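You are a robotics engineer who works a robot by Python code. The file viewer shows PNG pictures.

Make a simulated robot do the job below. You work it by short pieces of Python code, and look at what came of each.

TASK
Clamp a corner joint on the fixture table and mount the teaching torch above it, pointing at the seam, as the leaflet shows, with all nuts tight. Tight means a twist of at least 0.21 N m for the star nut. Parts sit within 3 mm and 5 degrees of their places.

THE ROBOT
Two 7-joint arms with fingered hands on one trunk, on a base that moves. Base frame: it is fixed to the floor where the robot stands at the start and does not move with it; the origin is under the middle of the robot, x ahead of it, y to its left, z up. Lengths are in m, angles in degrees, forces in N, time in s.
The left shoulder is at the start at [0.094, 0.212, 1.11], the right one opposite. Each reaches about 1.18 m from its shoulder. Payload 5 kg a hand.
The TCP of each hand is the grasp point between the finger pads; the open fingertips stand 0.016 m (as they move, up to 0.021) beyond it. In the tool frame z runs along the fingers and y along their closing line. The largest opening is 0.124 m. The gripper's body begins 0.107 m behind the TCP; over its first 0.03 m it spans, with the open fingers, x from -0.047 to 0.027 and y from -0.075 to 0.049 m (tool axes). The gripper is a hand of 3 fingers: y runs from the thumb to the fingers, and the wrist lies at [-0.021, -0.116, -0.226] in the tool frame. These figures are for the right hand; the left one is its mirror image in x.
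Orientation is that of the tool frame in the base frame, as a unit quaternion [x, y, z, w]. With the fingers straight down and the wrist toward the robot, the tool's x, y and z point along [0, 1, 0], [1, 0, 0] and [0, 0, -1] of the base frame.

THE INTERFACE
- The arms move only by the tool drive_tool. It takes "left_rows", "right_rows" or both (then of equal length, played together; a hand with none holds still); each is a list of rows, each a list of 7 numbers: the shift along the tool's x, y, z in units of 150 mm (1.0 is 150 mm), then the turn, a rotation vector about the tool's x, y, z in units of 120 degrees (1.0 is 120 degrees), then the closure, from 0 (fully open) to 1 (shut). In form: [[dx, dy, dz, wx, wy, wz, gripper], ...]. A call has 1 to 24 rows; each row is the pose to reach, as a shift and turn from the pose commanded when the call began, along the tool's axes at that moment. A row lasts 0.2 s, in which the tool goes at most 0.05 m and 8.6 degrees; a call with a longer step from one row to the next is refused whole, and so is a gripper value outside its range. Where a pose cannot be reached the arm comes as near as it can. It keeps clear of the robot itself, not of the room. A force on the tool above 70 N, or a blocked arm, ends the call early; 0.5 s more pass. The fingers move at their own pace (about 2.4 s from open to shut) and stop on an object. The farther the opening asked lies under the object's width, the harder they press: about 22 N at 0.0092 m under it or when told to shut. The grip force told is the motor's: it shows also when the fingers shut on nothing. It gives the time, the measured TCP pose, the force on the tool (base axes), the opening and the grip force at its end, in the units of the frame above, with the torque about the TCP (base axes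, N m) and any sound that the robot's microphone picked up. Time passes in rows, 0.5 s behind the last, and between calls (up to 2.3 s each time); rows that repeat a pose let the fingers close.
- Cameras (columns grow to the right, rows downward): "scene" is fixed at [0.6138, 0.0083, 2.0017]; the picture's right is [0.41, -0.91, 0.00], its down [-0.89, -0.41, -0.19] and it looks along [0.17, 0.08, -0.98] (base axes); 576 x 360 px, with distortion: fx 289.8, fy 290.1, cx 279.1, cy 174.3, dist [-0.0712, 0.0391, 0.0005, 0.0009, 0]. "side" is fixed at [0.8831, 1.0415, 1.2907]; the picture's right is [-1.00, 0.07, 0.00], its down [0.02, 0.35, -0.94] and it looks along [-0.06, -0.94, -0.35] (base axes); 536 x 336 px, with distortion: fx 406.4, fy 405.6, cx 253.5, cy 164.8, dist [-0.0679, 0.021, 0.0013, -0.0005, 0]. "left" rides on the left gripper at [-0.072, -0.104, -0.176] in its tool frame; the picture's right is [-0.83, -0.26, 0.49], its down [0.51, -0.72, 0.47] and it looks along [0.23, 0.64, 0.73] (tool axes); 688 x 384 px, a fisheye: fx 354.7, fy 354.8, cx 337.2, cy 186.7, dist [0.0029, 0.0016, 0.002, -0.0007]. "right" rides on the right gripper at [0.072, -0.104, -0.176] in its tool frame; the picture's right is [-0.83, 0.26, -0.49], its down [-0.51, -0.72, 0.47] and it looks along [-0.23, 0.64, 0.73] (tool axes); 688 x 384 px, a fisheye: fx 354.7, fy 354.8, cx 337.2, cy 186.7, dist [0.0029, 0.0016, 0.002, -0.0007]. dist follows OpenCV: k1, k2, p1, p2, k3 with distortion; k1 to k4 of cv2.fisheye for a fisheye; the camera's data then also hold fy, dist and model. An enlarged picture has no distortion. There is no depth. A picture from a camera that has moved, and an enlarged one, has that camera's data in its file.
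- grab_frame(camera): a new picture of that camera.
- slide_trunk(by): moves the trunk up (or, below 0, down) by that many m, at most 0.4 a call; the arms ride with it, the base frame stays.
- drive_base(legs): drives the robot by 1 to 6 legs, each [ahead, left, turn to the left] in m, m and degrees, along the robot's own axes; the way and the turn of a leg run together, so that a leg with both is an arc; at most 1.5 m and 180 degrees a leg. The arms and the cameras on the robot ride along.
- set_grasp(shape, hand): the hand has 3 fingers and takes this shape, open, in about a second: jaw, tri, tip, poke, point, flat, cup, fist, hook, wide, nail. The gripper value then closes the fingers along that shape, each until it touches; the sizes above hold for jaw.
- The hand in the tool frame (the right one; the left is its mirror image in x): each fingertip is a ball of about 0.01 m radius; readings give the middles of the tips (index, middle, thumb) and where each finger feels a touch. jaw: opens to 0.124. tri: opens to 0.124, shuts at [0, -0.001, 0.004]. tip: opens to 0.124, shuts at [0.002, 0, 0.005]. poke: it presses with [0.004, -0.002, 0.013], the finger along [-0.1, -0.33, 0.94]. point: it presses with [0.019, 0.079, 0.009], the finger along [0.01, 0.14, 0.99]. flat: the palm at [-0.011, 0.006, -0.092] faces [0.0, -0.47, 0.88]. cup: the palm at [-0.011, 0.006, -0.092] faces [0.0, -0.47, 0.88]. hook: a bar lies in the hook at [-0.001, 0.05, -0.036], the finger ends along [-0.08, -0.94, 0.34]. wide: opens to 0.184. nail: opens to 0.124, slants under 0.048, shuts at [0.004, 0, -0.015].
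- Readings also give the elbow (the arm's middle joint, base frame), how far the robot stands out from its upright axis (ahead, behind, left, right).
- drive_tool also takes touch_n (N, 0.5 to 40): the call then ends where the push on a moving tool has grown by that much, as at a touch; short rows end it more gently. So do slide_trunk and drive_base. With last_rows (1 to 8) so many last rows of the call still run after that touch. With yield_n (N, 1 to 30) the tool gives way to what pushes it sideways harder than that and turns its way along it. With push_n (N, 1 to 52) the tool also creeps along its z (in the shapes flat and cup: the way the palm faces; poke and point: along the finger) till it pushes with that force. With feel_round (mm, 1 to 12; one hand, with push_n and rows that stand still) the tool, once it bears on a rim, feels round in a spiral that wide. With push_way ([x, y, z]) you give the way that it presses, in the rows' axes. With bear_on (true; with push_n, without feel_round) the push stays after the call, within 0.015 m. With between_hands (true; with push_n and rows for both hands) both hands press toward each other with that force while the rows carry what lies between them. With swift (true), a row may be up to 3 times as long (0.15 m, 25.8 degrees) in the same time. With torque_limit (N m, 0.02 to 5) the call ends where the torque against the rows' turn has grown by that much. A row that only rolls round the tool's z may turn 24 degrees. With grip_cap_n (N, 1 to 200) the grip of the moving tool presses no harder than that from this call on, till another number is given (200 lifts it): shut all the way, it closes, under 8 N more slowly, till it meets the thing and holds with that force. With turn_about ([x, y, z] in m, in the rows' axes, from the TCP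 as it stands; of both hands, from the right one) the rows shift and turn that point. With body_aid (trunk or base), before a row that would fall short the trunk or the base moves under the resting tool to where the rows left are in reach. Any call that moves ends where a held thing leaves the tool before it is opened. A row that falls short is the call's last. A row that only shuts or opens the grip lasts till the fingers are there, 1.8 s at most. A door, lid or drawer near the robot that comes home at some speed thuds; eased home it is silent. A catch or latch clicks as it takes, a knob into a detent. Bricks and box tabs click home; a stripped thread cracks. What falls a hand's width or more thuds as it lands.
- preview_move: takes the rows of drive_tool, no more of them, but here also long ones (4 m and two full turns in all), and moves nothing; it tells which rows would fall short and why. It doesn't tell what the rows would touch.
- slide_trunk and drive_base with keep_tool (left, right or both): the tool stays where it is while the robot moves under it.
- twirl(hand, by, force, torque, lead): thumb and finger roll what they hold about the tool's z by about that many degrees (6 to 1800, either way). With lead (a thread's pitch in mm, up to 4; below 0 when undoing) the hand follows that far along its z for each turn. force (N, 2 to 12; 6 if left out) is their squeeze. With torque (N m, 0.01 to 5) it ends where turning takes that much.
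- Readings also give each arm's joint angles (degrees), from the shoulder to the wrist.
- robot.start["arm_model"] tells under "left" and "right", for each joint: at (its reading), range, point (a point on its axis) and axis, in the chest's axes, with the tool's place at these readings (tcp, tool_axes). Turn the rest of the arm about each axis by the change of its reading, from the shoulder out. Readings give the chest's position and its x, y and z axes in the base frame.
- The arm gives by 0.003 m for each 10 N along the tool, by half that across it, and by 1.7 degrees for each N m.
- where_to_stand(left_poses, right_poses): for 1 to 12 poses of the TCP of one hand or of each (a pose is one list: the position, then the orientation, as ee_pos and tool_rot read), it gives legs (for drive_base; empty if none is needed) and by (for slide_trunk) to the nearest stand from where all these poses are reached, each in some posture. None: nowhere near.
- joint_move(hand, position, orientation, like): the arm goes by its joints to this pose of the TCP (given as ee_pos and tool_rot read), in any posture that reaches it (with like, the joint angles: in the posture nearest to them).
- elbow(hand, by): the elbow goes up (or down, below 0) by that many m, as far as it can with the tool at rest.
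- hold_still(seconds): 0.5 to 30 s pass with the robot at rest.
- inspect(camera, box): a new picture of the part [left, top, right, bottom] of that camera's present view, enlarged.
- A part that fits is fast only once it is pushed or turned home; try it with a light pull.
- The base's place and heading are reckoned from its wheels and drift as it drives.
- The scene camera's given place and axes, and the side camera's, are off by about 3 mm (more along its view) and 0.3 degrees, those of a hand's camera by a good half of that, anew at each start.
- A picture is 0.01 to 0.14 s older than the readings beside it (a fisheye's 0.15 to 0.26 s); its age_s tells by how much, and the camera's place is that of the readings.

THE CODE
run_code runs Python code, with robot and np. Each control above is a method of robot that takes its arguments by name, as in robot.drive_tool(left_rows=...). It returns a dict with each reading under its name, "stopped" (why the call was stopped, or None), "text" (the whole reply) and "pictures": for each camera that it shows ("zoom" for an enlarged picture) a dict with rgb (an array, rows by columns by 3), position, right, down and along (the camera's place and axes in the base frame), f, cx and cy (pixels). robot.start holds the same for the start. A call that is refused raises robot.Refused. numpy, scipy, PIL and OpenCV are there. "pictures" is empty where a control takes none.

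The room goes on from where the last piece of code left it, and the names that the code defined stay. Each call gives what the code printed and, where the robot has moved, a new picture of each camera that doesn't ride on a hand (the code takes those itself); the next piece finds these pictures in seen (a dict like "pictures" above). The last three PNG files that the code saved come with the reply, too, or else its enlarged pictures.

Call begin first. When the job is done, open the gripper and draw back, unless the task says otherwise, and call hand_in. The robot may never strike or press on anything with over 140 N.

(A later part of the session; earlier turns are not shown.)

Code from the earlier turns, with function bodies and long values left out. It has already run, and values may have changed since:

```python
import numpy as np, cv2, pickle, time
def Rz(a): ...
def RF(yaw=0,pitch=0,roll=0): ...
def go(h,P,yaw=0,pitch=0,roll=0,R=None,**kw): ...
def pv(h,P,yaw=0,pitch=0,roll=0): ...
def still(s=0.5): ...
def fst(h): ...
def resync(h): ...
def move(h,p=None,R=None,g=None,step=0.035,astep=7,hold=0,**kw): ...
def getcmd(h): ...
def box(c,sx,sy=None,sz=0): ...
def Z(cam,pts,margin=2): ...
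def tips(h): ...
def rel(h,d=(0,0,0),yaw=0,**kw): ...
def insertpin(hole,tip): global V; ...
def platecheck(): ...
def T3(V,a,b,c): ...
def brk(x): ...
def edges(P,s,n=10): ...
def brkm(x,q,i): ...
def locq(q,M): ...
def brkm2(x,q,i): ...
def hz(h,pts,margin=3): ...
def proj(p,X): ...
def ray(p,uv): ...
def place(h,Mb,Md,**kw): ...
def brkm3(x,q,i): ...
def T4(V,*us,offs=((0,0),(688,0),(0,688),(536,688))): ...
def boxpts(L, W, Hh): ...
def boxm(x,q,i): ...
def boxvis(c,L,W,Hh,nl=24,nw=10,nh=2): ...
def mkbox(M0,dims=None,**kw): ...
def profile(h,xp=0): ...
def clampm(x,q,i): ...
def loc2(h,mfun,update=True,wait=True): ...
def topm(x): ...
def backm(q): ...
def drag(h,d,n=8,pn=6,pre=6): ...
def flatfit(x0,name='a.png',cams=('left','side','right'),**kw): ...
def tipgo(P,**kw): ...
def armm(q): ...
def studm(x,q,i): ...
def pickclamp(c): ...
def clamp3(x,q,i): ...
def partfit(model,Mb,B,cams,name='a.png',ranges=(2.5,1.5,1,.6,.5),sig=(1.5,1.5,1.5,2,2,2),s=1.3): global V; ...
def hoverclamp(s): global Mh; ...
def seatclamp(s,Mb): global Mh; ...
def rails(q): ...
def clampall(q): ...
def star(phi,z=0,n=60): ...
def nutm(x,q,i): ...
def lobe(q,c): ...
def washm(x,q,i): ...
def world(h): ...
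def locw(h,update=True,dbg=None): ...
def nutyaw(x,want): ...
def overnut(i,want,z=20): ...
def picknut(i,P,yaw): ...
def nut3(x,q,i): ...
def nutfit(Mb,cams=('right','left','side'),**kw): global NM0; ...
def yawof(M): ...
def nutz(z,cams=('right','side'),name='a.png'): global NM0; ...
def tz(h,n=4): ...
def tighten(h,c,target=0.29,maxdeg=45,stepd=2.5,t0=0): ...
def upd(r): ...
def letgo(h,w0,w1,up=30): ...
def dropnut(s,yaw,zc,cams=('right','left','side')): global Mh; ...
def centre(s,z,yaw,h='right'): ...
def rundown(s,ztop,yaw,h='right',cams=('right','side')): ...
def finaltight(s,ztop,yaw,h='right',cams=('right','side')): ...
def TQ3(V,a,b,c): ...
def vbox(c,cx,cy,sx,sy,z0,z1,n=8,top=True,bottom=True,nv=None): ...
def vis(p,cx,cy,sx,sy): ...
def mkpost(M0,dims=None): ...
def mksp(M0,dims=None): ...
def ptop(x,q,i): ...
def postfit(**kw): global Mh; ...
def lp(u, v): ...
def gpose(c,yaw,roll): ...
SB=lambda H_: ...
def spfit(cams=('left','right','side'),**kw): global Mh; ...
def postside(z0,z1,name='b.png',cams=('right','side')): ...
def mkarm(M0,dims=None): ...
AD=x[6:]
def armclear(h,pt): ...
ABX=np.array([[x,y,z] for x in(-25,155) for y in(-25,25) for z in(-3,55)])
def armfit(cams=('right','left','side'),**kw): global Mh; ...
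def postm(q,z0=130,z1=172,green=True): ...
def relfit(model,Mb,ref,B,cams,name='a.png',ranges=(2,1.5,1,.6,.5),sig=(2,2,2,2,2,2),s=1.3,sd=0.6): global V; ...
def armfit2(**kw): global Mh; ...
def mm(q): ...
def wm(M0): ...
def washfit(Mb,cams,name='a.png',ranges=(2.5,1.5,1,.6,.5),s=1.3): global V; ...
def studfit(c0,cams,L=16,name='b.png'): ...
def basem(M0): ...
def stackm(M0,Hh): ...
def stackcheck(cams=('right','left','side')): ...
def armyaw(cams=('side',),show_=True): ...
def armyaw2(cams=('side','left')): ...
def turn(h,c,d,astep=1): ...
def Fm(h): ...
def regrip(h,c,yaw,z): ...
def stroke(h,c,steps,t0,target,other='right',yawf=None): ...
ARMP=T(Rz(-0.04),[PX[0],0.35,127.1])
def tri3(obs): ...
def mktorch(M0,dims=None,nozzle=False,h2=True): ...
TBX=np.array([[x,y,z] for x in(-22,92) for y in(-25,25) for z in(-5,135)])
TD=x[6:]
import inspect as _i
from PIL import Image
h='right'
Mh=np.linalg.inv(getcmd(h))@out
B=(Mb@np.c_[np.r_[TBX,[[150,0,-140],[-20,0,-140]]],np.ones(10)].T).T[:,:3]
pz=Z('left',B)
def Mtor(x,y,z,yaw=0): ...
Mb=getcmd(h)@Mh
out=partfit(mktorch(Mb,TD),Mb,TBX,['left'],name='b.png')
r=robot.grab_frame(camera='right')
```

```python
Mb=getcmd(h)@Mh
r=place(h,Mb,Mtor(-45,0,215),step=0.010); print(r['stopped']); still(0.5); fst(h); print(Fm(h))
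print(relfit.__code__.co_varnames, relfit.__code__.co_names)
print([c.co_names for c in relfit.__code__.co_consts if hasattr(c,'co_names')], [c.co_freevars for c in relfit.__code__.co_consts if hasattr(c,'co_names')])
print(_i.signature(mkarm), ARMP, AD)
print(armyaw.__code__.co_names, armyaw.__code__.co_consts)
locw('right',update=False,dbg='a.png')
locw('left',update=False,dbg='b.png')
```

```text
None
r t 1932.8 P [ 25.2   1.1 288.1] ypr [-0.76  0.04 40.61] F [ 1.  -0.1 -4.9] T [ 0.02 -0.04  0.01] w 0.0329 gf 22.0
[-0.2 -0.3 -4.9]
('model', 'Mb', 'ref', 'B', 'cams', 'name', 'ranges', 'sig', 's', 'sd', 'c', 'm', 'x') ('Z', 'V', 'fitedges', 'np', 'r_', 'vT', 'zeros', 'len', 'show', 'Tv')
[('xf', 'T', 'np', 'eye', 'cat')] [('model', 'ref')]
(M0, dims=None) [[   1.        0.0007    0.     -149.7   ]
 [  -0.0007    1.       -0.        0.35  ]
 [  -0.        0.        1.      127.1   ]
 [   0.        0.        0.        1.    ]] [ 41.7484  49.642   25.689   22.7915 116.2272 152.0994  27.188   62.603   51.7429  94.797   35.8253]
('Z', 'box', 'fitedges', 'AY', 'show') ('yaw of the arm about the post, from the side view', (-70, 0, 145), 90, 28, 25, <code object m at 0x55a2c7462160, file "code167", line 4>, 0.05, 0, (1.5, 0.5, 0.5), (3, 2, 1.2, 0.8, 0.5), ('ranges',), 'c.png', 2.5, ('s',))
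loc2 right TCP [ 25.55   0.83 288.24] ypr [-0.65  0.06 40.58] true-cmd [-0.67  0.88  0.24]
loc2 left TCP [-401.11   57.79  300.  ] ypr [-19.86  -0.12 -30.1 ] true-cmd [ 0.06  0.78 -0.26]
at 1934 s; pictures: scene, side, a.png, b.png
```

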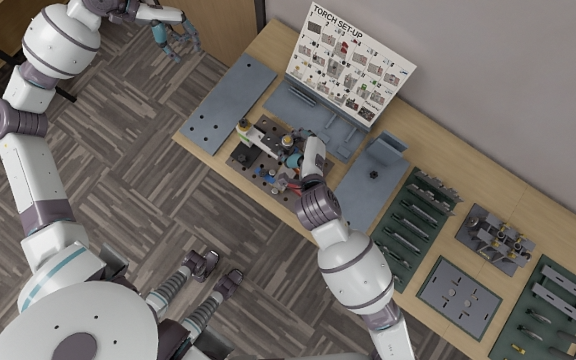

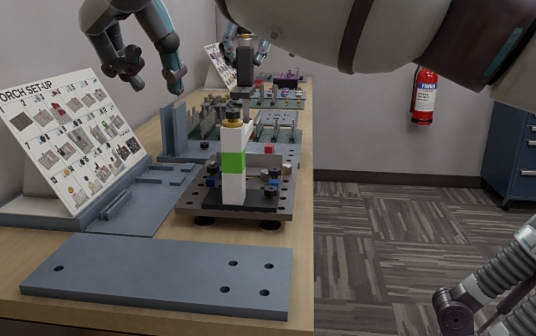

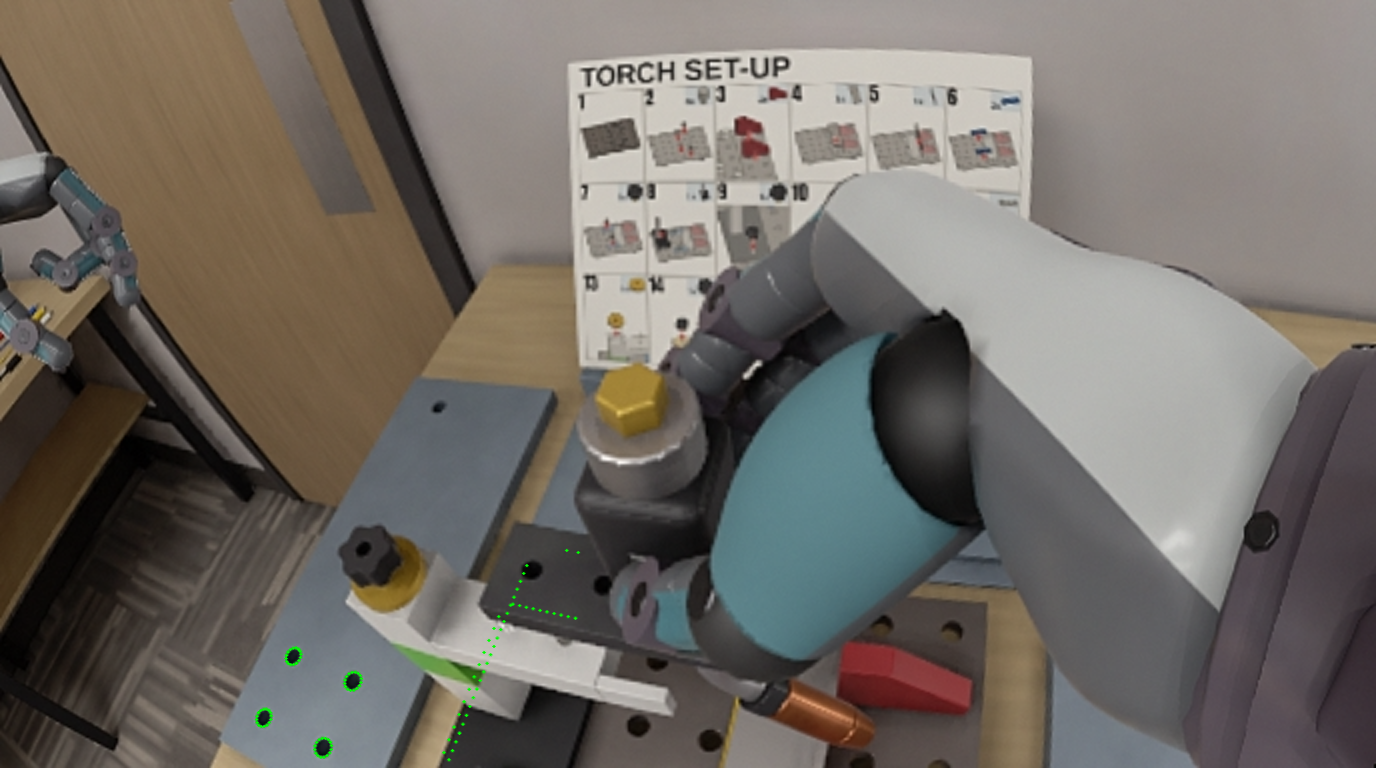

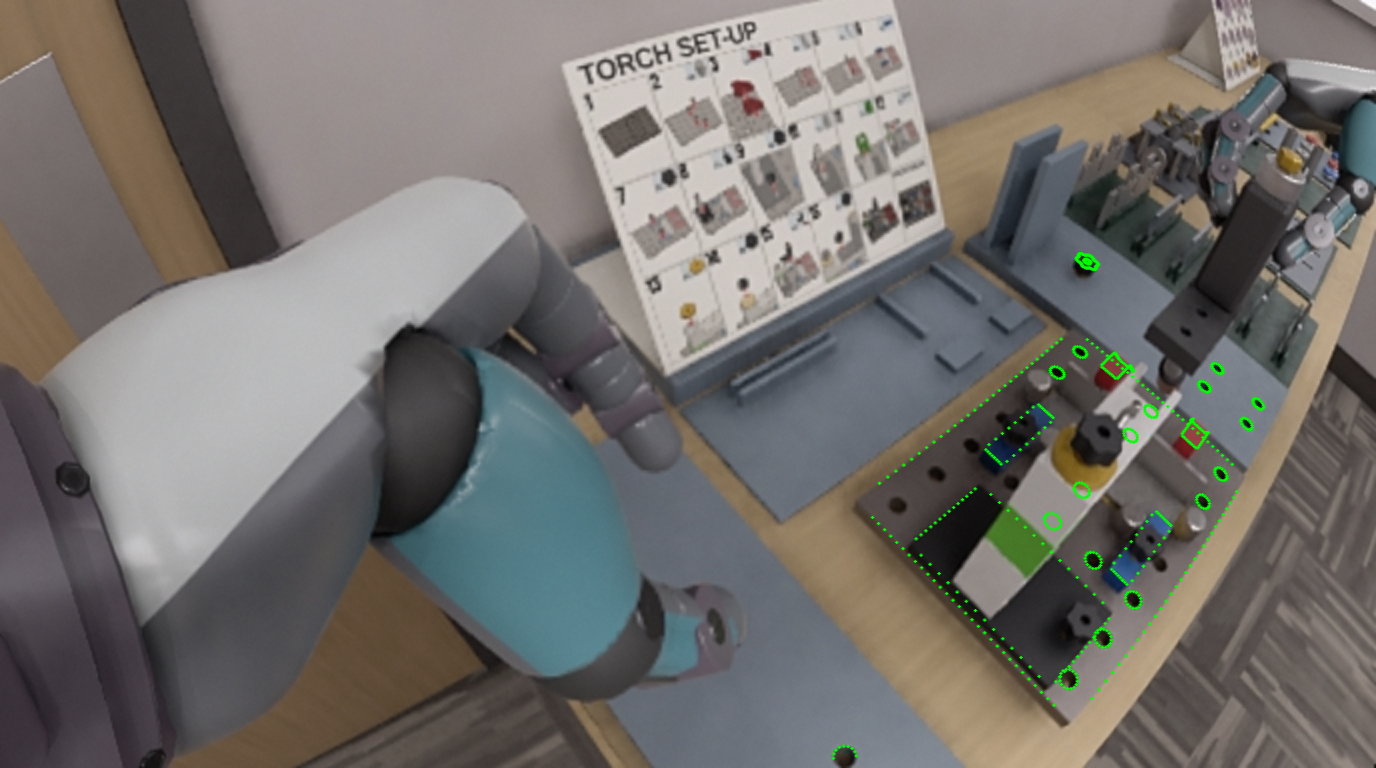

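```python
print(RF(0,25,0).round(2)); print(RF(0,0,25).round(2))
cL=np.array([-72,-104,-176.]); RL_=np.array([[-0.83,-0.26,0.49],[0.51,-0.72,0.47],[0.23,0.64,0.73]])
def pixL(P,R,X):
    C=np.array(P)+R@cL; d=(np.atleast_2d(X)-C)@R@RL_.T
    rr=np.hypot(d[:,0],d[:,1]); th=np.arctan2(rr,d[:,2])
    return C,np.c_[337.2+354.7*th*d[:,0]/rr,186.7+354.8*th*d[:,1]/rr]
T=np.array([[-87,0,165],[-19,0,280],[55,0,16],[-150,0,200],[-87,-100,0]])
for P,y,p,ro in [((-230,-140,230),-10,25,0),((-230,-140,230),-20,25,0),((-220,-130,220),-20,30,-10),((-200,-150,220),-10,30,0),((-230,-140,230),-20,-25,0)]:
    C,px=pixL(P,RF(y,p,ro),T); print(P,y,p,ro,C.round(),px.round().tolist())
    print(pv('left',np.array(P,float),y,p,ro))
```

```text
[[-1.    0.    0.  ]
 [ 0.    0.91  0.42]
 [ 0.    0.42 -0.91]]
[[-0.91  0.   -0.42]
 [ 0.    1.    0.  ]
 [ 0.42  0.   -0.91]]
(-230, -140, 230) -10 25 0 [-188. -319.  346.] [[459.0, 147.0], [459.0, 18.0], [578.0, 176.0], [395.0, 156.0], [553.0, 292.0]]
left hand would fall short: row 1 (row 1: joint 4 at its end (1 is at the shoulder); short by 0.037 m and 6.0 degrees; the last pose is in reach with the trunk moved by -0.2 m; with body_aid the robot looks for a place from which the rows are in reach)
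left fingertips at the last pose, as now bent (base frame): [[0.779, 0.352, 1.144], [0.728, 0.387, 1.185], [0.724, 0.375, 1.119]]
(-230, -140, 230) -20 25 0 [-220. -323.  346.] [[431.0, 156.0], [424.0, 32.0], [543.0, 176.0], [371.0, 167.0], [534.0, 285.0]]
left hand would fall short: row 1 (row 1: joint 4 at its end (1 is at the shoulder); short by 0.023 m and 3.0 degrees; the last pose is in reach with the trunk moved by 0.1 m; with body_aid the robot looks for a place from which the rows are in reach)
left fingertips at the last pose, as now bent (base frame): [[0.777, 0.348, 1.144], [0.733, 0.39, 1.185], [0.726, 0.379, 1.119]]
(-220, -130, 220) -20 30 -10 [-245. -316.  329.] [[416.0, 185.0], [425.0, 62.0], [523.0, 222.0], [356.0, 188.0], [509.0, 326.0]]
left hand would fall short: row 1 (row 1: joint 4 at its end (1 is at the shoulder); short by 0.009 m and 1.0 degrees; the last pose is in reach with the trunk moved by 0.05 m; with body_aid the robot looks for a place from which the rows are in reach)
left fingertips at the last pose, as now bent (base frame): [[0.783, 0.336, 1.137], [0.743, 0.388, 1.17], [0.735, 0.366, 1.106]]
(-200, -150, 220) -10 30 0 [-160. -338.  320.] [[436.0, 166.0], [434.0, 37.0], [567.0, 196.0], [370.0, 174.0], [533.0, 313.0]]
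left hand would fall short: row 1 (row 1: joint 4 at its end (1 is at the shoulder); short by 0.062 m and 9.0 degrees; the last pose is in reach with the trunk moved by -0.3 m; with body_aid the robot looks for a place from which the rows are in reach)
left fingertips at the last pose, as now bent (base frame): [[0.763, 0.325, 1.137], [0.709, 0.361, 1.172], [0.71, 0.347, 1.106]]
(-230, -140, 230) -20 -25 0 [-169. -183.  433.] [[352.0, 27.0], [362.0, -115.0], [450.0, 12.0], [290.0, 63.0], [449.0, 136.0]]
every row is in reach
left fingertips at the last pose, as now bent (base frame): [[0.773, 0.35, 1.117], [0.774, 0.365, 1.189], [0.724, 0.381, 1.146]]
at 1934 s; pictures: scene, side
```

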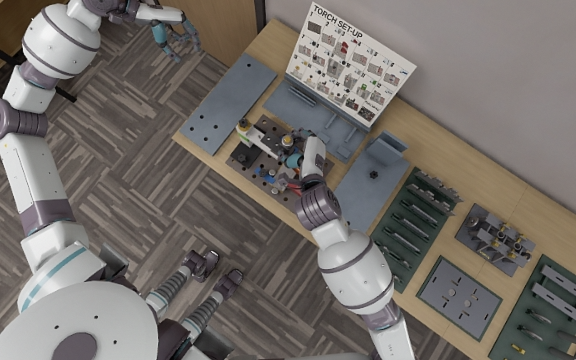

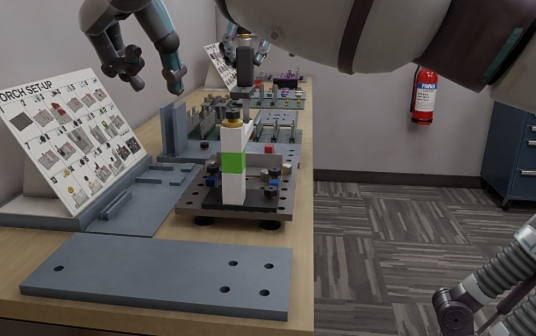

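```python
for P,y,p,ro in [((-250,-90,225),-25,20,-10),((-240,-100,215),-25,20,-15),((-250,-100,230),-30,25,-10),((-240,-90,230),-20,15,-10),((-230,-110,210),-30,20,-10)]:
    C,px=pixL(P,RF(y,p,ro),T); print(P,y,p,ro,C.round(),px.round().tolist())
    print('   ',pv('left',np.array(P,float),y,p,ro).split('\n')[0])
pz=Z('side',box((-87,0,170),40,40,60)); print(pz['position'])
```

```text
(-250, -90, 225) -25 20 -10 [-282. -253.  364.] [[436.0, 159.0], [445.0, 30.0], [523.0, 188.0], [382.0, 166.0], [527.0, 293.0]]
    every row is in reach
(-240, -100, 215) -25 20 -15 [-287. -257.  357.] [[414.0, 163.0], [431.0, 37.0], [499.0, 198.0], [360.0, 166.0], [499.0, 301.0]]
    every row is in reach
(-250, -100, 230) -30 25 -10 [-301. -270.  354.] [[422.0, 176.0], [425.0, 54.0], [508.0, 204.0], [370.0, 183.0], [519.0, 302.0]]
    every row is in reach
(-240, -90, 230) -20 15 -10 [-253. -243.  383.] [[440.0, 155.0], [458.0, 23.0], [529.0, 181.0], [383.0, 164.0], [522.0, 293.0]]
    every row is in reach
(-230, -110, 210) -30 20 -10 [-276. -270.  349.] [[393.0, 157.0], [396.0, 30.0], [487.0, 184.0], [336.0, 166.0], [494.0, 287.0]]
    every row is in reach
[-920.7878 -144.8342  384.8393]
at 1934 s; pictures: scene, side, 2668_zoom.png
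```

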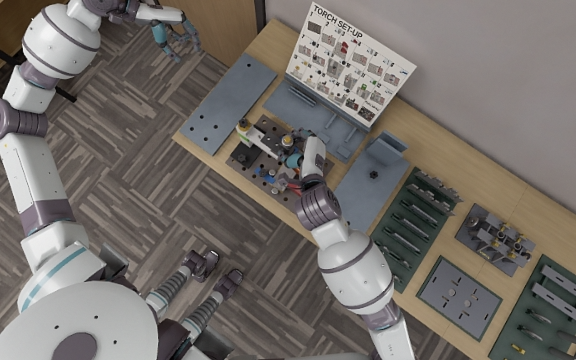

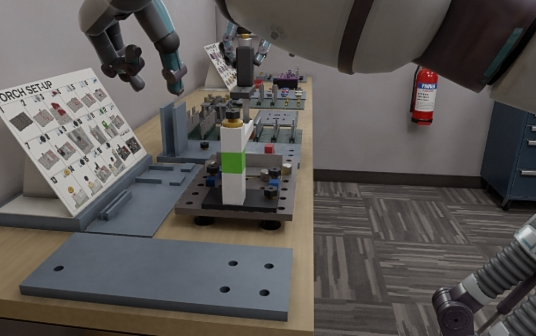

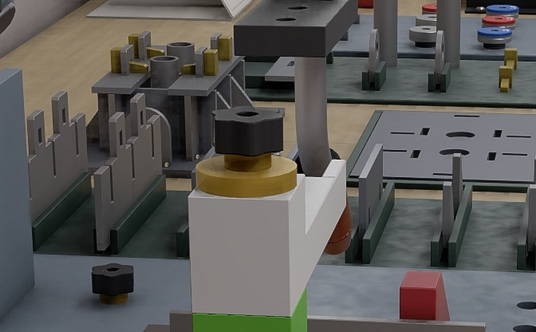

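```python
r=go('left',(-330,-90,260),-25,15,-20); print(r['stopped'])
r=go('left',(-240,-105,215),-25,20,-15); print(r['stopped']); still(0.5); fst('left'); fst('right')
locw('left',dbg='a.png')
Mb=getcmd(h)@Mh
out=partfit(mktorch(Mb,TD),Mb,TBX,['left','side'],name='b.png')
```

```text
Traceback (most recent call last):
  File "code195", line 1, in <module>
    r=go('left',(-330,-90,260),-25,15,-20); print(r['stopped'])
  File "code17", line 44, in move
    r=drive(h,[mkrow(p0,Ra,a,b,g) for a,b in w[:24]],**kw)
  File "code17", line 34, in drive
    a=np.array(rows[-1]); CMD[h]=CMD[h]@T(Rot.from_rotvec(np.radians(a[3:6]*120)).as_matrix(),a[:3]*0.15)
                                        ~^^^^^^^^^^^^^^^^^^^^^^^^^^^^^^^^^^^^^^^^^^^^^^^^^^^^^^^^^^^^^^^^
TypeError: 'numpy.ndarray' object is not callable
at 1935 s; pictures: scene, side
```

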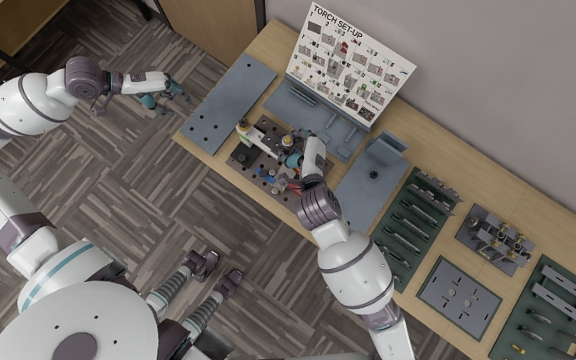

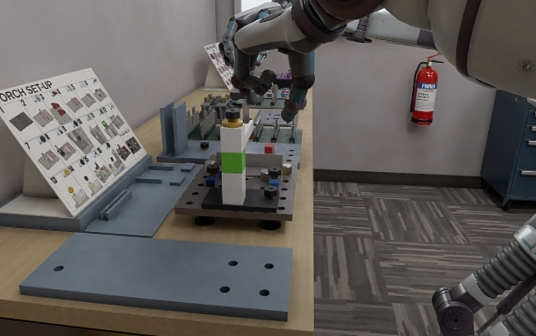

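```python
import types, dis
def _globs(code):
    s_=set(i.argval for i in dis.get_instructions(code) if i.opname=='LOAD_GLOBAL')
    for c_ in code.co_consts:
        if hasattr(c_,'co_names'): s_|=_globs(c_)
    return s_
_mine={'T','B','C','px','P','y','p','ro','cL','RL_','n','f','r','out','pz','Mtor','pixL','Pg','Rg','Mb','Mh','h'}
for k_,v_ in list(globals().items()):
    if isinstance(v_,types.FunctionType) and v_.__code__.co_filename.startswith('code'):
        g_=_globs(v_.__code__)&_mine
        if g_: print(k_,v_.__code__.co_filename,g_)
# how is T called
for k_ in ['resync','getcmd','vT','Tv']:
    print(k_); 
    print([ (i.opname[:9],i.argval) for i in dis.get_instructions(globals()[k_]) if i.opname in('LOAD_GLOBAL','LOAD_ATTR','CALL','LOAD_FAST','LOAD_CONST')])
```

```text
drive code17 {'T'}
calshot code17 {'T'}
solveHE code17 {'T'}
resync code17 {'T'}
setcmd code18 {'T'}
getcmd code18 {'T'}
hz code41 {'T'}
pinm code26 {'T'}
brkm code36 {'T'}
clampm code52 {'T'}
loc2 code53 {'T'}
pickclamp code73 {'T'}
hoverclamp code74 {'Mh'}
seatclamp code75 {'Mh'}
nutm code79 {'T'}
picknut code82 {'T'}
nutz code86 {'T'}
tighten code88 {'T'}
dropnut code89 {'Mh', 'T'}
ptop code95 {'T'}
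postfit code104 {'Mh'}
spfit code122 {'Mh'}
armfit code135 {'Mh'}
postm code136 {'T'}
relfit code136 {'T'}
armfit2 code137 {'Mh'}
washfit code144 {'T'}
stackcheck code166 {'T'}
armyaw code167 {'T'}
armyaw2 code168 {'T'}
turn code172 {'T'}
pixL code193 {'cL', 'RL_'}
resync
[('LOAD_GLOB', 'T'), ('LOAD_GLOB', 'pose'), ('LOAD_FAST', 'h'), ('CALL', 1), ('LOAD_CONS', 1), ('LOAD_GLOB', 'pose'), ('LOAD_FAST', 'h'), ('CALL', 1), ('LOAD_CONS', 0), ('CALL', 2), ('LOAD_GLOB', 'CMD'), ('LOAD_FAST', 'h')]
getcmd
[('LOAD_GLOB', 'T'), ('LOAD_GLOB', 'FM'), ('LOAD_FAST', 'h'), ('LOAD_ATTR', 'R'), ('LOAD_ATTR', 'T'), ('LOAD_GLOB', 'CMD'), ('LOAD_FAST', 'h'), ('LOAD_CONS', None), ('LOAD_CONS', 3), ('LOAD_CONS', None), ('LOAD_CONS', 3), ('LOAD_GLOB', 'FM'), ('LOAD_FAST', 'h'), ('LOAD_ATTR', 'f'), ('LOAD_GLOB', 'CMD'), ('LOAD_FAST', 'h'), ('LOAD_CONS', None), ('LOAD_CONS', 3), ('LOAD_CONS', 3), ('CALL', 1), ('CALL', 2)]
vT
[('LOAD_GLOB', 'np'), ('LOAD_ATTR', 'r_'), ('LOAD_FAST', 'M'), ('LOAD_CONS', None), ('LOAD_CONS', 3), ('LOAD_CONS', 3), ('LOAD_GLOB', 'np'), ('LOAD_ATTR', 'degrees'), ('LOAD_GLOB', 'Rot'), ('LOAD_ATTR', 'from_matrix'), ('LOAD_FAST', 'M'), ('LOAD_CONS', None), ('LOAD_CONS', 3), ('LOAD_CONS', None), ('LOAD_CONS', 3), ('CALL', 1), ('LOAD_ATTR', 'as_rotvec'), ('CALL', 0), ('CALL', 1)]
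Tv
[('LOAD_GLOB', 'T'), ('LOAD_GLOB', 'Rot'), ('LOAD_ATTR', 'from_rotvec'), ('LOAD_GLOB', 'np'), ('LOAD_ATTR', 'radians'), ('LOAD_FAST', 'v'), ('LOAD_CONS', 3), ('LOAD_CONS', 6), ('CALL', 1), ('CALL', 1), ('LOAD_ATTR', 'as_matrix'), ('CALL', 0), ('LOAD_FAST', 'v'), ('LOAD_CONS', None), ('LOAD_CONS', 3), ('CALL', 2)]
at 1935 s; pictures: none, as the robot has not moved
```

```python
def T(R=None,p=None):
    M=np.eye(4)
    if R is not None: M[:3,:3]=R
    if p is not None: M[:3,3]=p
    return M
still(0.5); resync('left'); fst('left'); print(getcmd('left').round(2)); print(getcmd('right').round(2)); fst('right')
r=go('left',(-240,-105,215),-25,20,-15); print(r['stopped']); still(0.5); fst('left'); fst('right')
locw('left',dbg='a.png')
Mb=getcmd(h)@Mh
out=partfit(mktorch(Mb,TD),Mb,TBX,['left','side'],name='b.png')
```

```text
l t 1935.8 P [-329.6  -86.6  259.4] ypr [-25.23  15.13 -19.69] F [-1.  -0.6 -0.4] T [ 0.01  0.   -0.02] w 0.0449 gf 0.1
[[  -0.81    0.41    0.41 -329.57]
 [   0.48    0.87    0.08  -86.63]
 [  -0.33    0.26   -0.91  259.36]
 [   0.      0.      0.      1.  ]]
[[ -0.76   0.01  -0.65  26.22]
 [  0.01   1.     0.    -0.05]
 [  0.65  -0.    -0.76 288.  ]
 [  0.     0.     0.     1.  ]]
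r t 1935.8 P [ 25.8   0.9 288.4] ypr [-0.76  0.04 40.61] F [ 0.6 -1.  -3.8] T [ 0.01 -0.03 -0.01] w 0.0329 gf 22.2
None
l t 1937.4 P [-240.5 -106.2  215.8] ypr [-24.95  20.04 -15.56] F [0.5 0.6 0.6] T [ 0.    0.   -0.01] w 0.0449 gf 0.1
r t 1937.4 P [ 26.    1.1 288.3] ypr [-0.76  0.04 40.61] F [-0.4  0.2 -6. ] T [ 0.02 -0.01  0.01] w 0.0329 gf 22.0
loc2 left TCP [-240.06 -108.24  215.55] ypr [-24.77  20.07 -15.52] true-cmd [-0.06 -3.24  0.55]
fit [-46.21   0.82 213.25  -0.29   0.4   -0.45] sd [0.1  0.09 0.05 0.05 0.05 0.08] inl ['0.80', '0.60']
at 1938 s; pictures: scene, side, a.png, b.png
```

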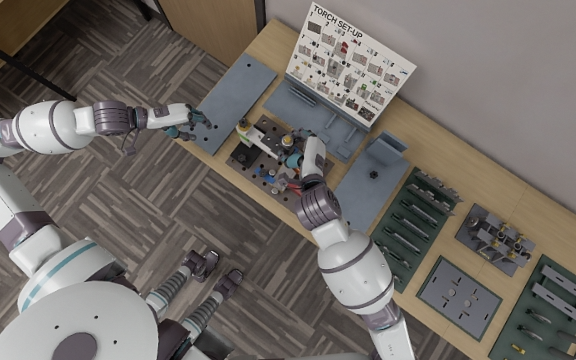

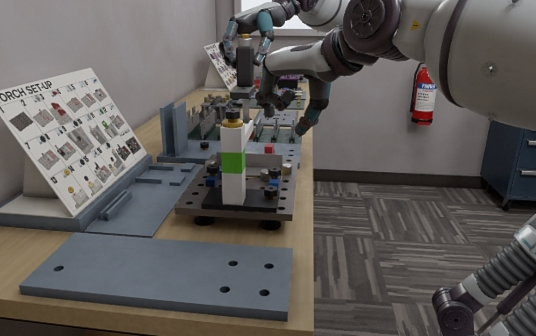

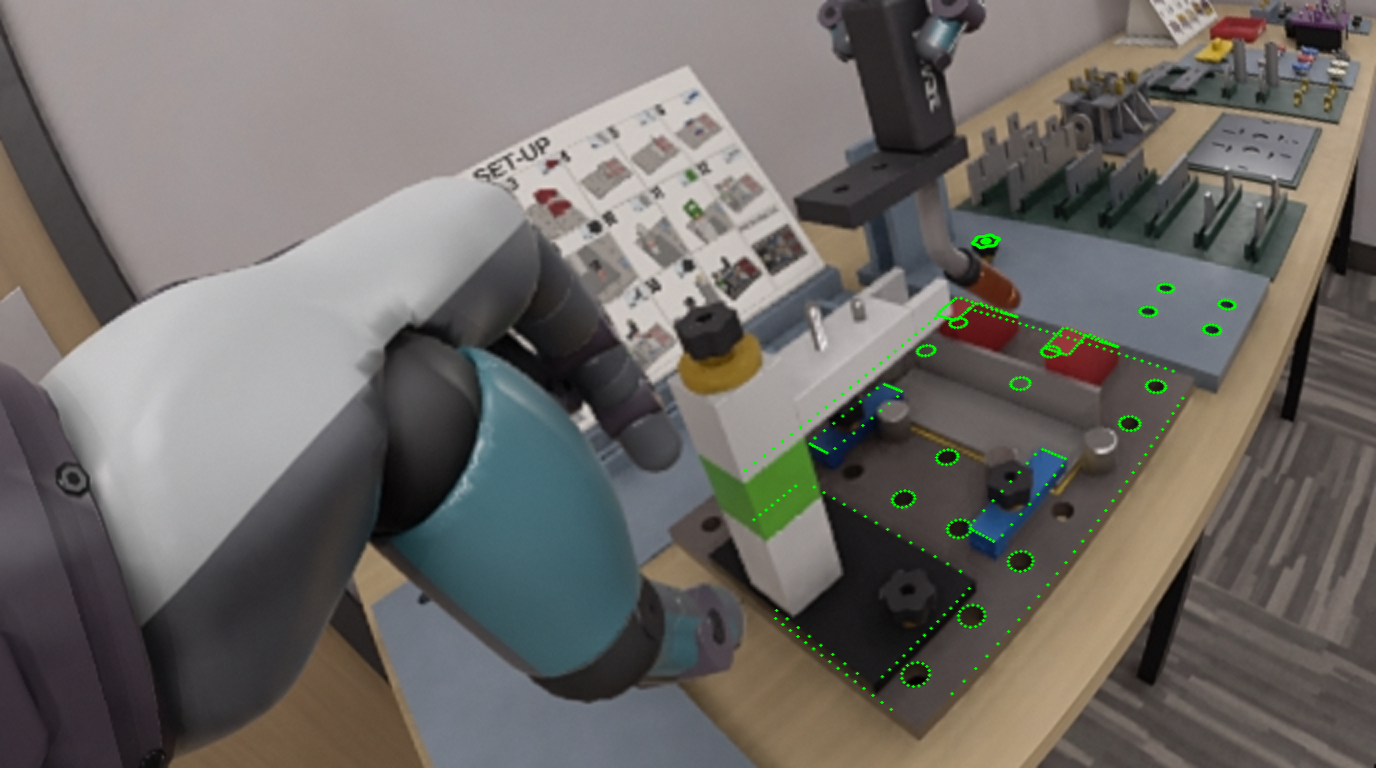

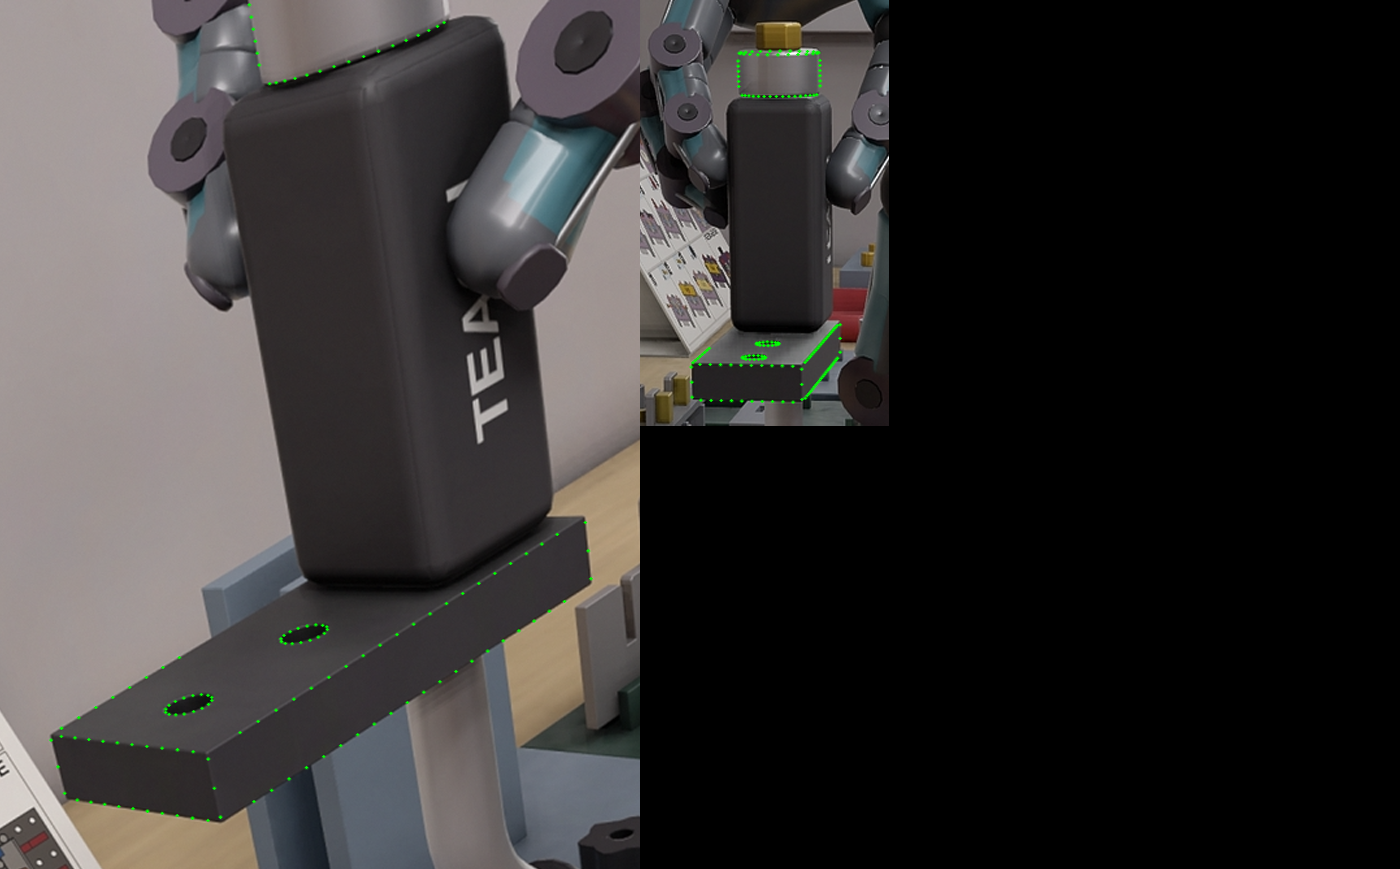

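```python
Mh=np.linalg.inv(getcmd(h))@out
r=place(h,out,Mtor(-46,0.3,193),step=0.004,touch_n=3); print(r['stopped'])
if r['stopped'] is None:
    r=place(h,getcmd(h)@Mh,Mtor(-87.1,0.3,191),step=0.003,touch_n=2); print(r['stopped'])
still(0.5); fst(h); print(Fm(h))
Mb=getcmd(h)@Mh
out=partfit(mktorch(Mb,TD),Mb,TBX,['left','side'],name='b.png')
am=partfit(mkarm(ARMP,AD),ARMP,ABX,['left','side'],name='a.png')
pz=Z('left',box((-60,0,170),70,30,45)); Image.fromarray(pz['rgb']).resize((1100,1100*pz['rgb'].shape[0]//pz['rgb'].shape[1])).save('c.png')
```

```text
None
None
r t 1943.5 P [-15.4   0.3 265.8] ypr [-0.31  0.26 40.12] F [-1.2 -1.  -5.5] T [ 0.02 -0.04  0.02] w 0.0329 gf 22.1
[ 0.   0.  -4.9]
fit [-87.04  -0.13 191.13  -0.1   -0.1    0.05] sd [0.09 0.09 0.06 0.06 0.06 0.08] inl ['0.85', '0.58']
fit [-150.01    0.51  127.04    0.39   -0.17   -0.02] sd [0.06 0.06 0.06 0.09 0.05 0.03] inl ['0.69', '0.49']
at 1943 s; pictures: scene, side, b.png, a.png, c.png
```

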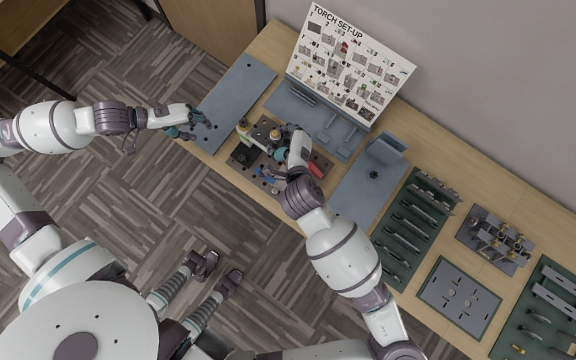

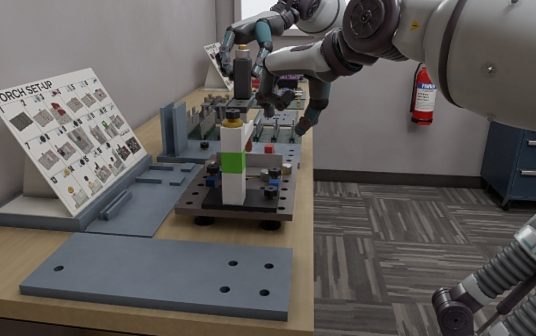

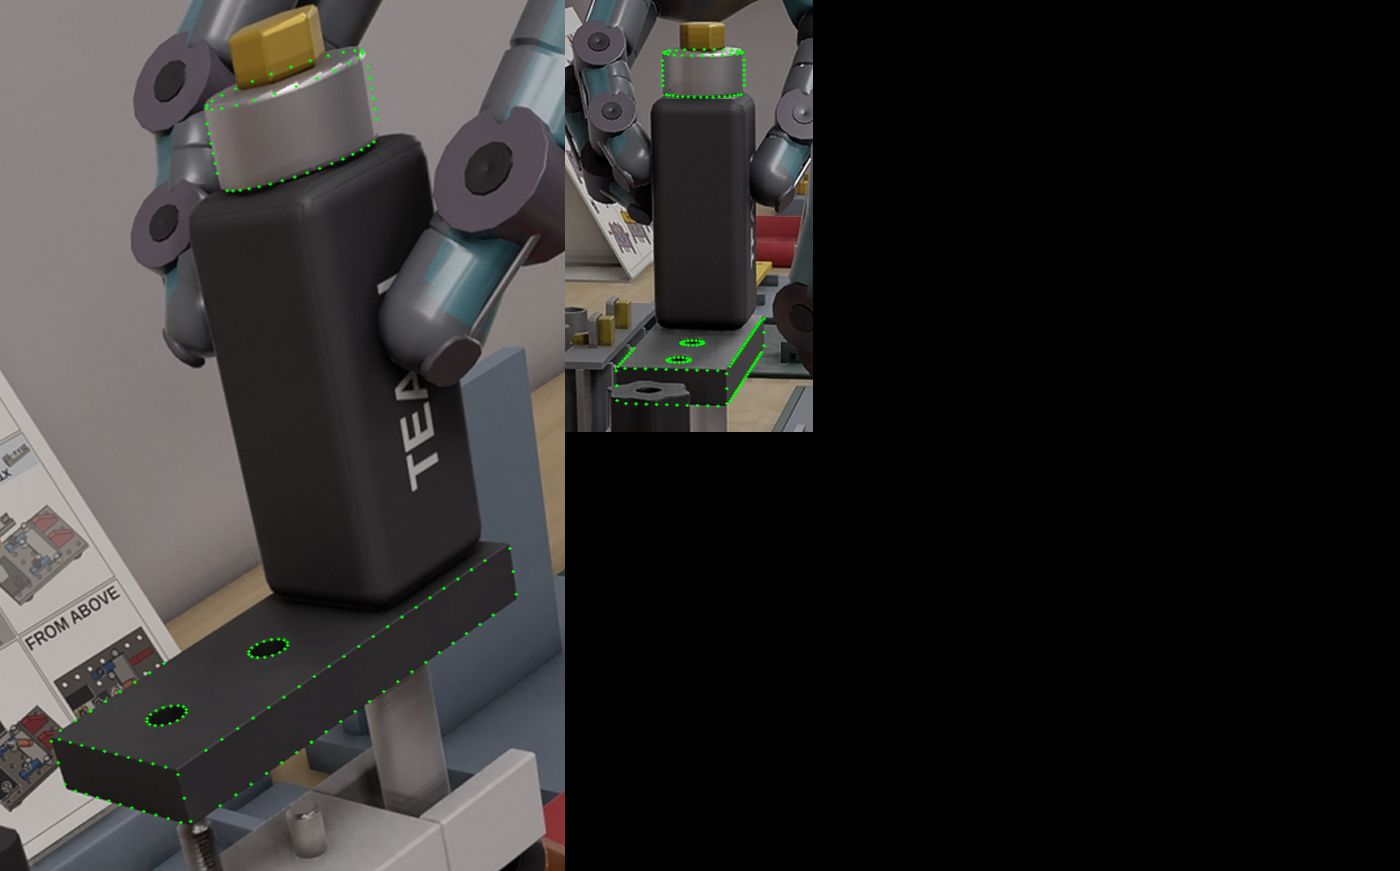

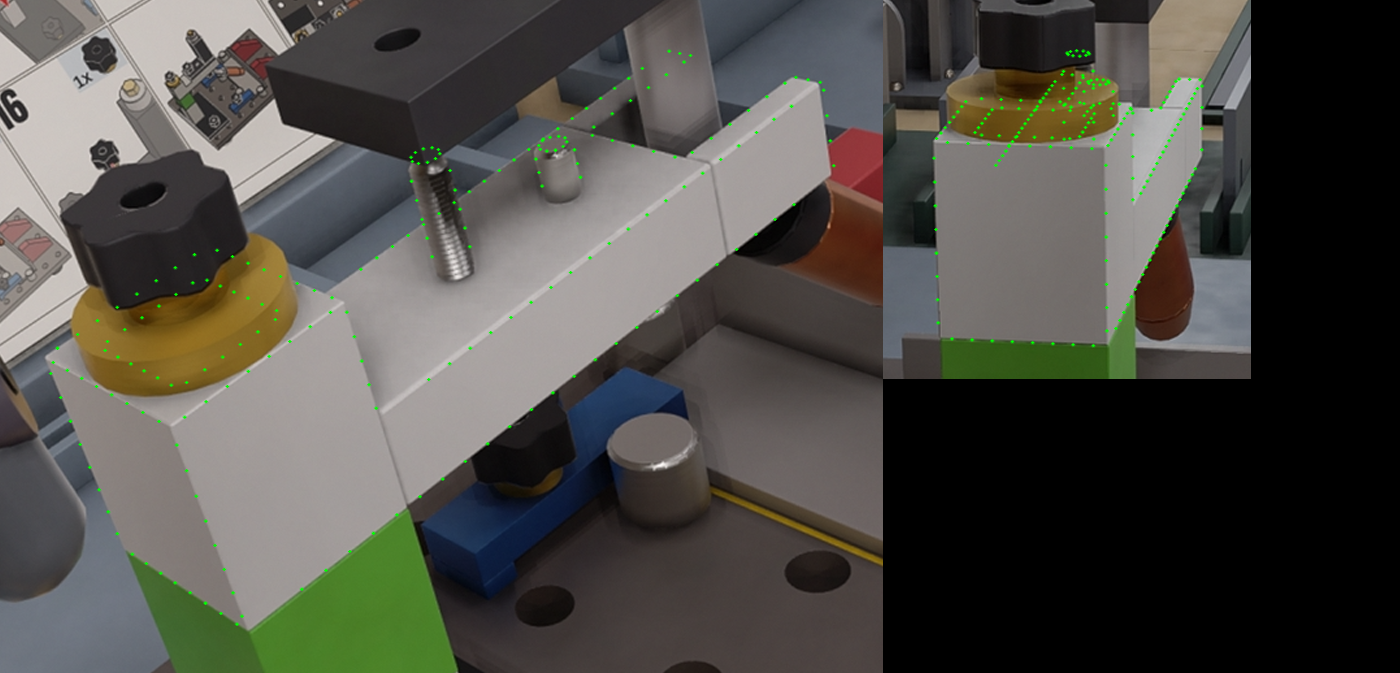

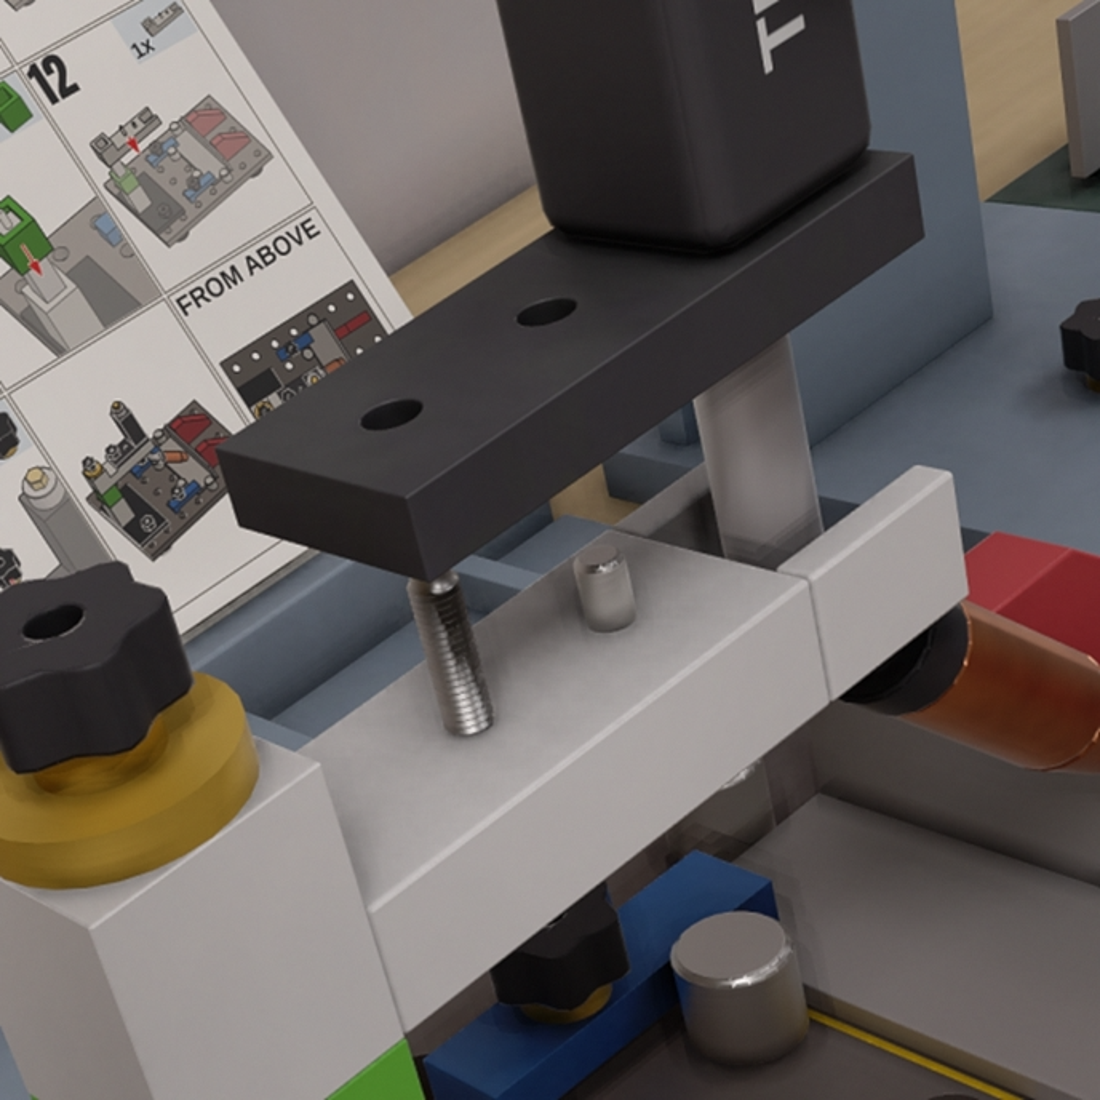

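```python
Mh=np.linalg.inv(getcmd(h))@out
r=place(h,out,Mtor(-87.25,0.3,182),step=0.002,touch_n=2); print(r['stopped']); still(0.5); print(Fm(h))
Mb=getcmd(h)@Mh
out=partfit(mktorch(Mb,TD),Mb,TBX,['left','side'],name='b.png')
Mh=np.linalg.inv(getcmd(h))@out
r=place(h,out,Mtor(-87.25,0.3,167),step=0.0015,touch_n=2); print(r['stopped']); still(0.5); fst(h); print(Fm(h))
Mb=getcmd(h)@Mh; print(Mb[:3,3])
out=partfit(mktorch(Mb,TD),Mb,TBX,['left','side'],name='b.png')
pz=Z('left',box((-60,0,165),70,30,35)); Image.fromarray(pz['rgb']).resize((1100,1100*pz['rgb'].shape[0]//pz['rgb'].shape[1])).save('c.png')
```

```text
None
[ 0.2 -0.2 -5.2]
fit [-86.52   0.78 180.78  -0.89  -1.08  -1.24] sd [0.11 0.11 0.07 0.07 0.08 0.09] inl ['0.76', '0.60']
None
r t 1948.8 P [-16.1   0.6 242.2] ypr [ 0.64  1.11 41.27] F [-0.4 -0.5 -4.9] T [ 0.02 -0.05 -0.01] w 0.0323 gf 21.7
[ 0.1  0.1 -5.4]
[-87.25   0.3  167.  ]
fit [-87.24   0.1  166.62   0.54   0.33   0.95] sd [0.09 0.09 0.07 0.07 0.07 0.08] inl ['0.80', '0.55']
at 1949 s; pictures: scene, side, b.png, c.png
```

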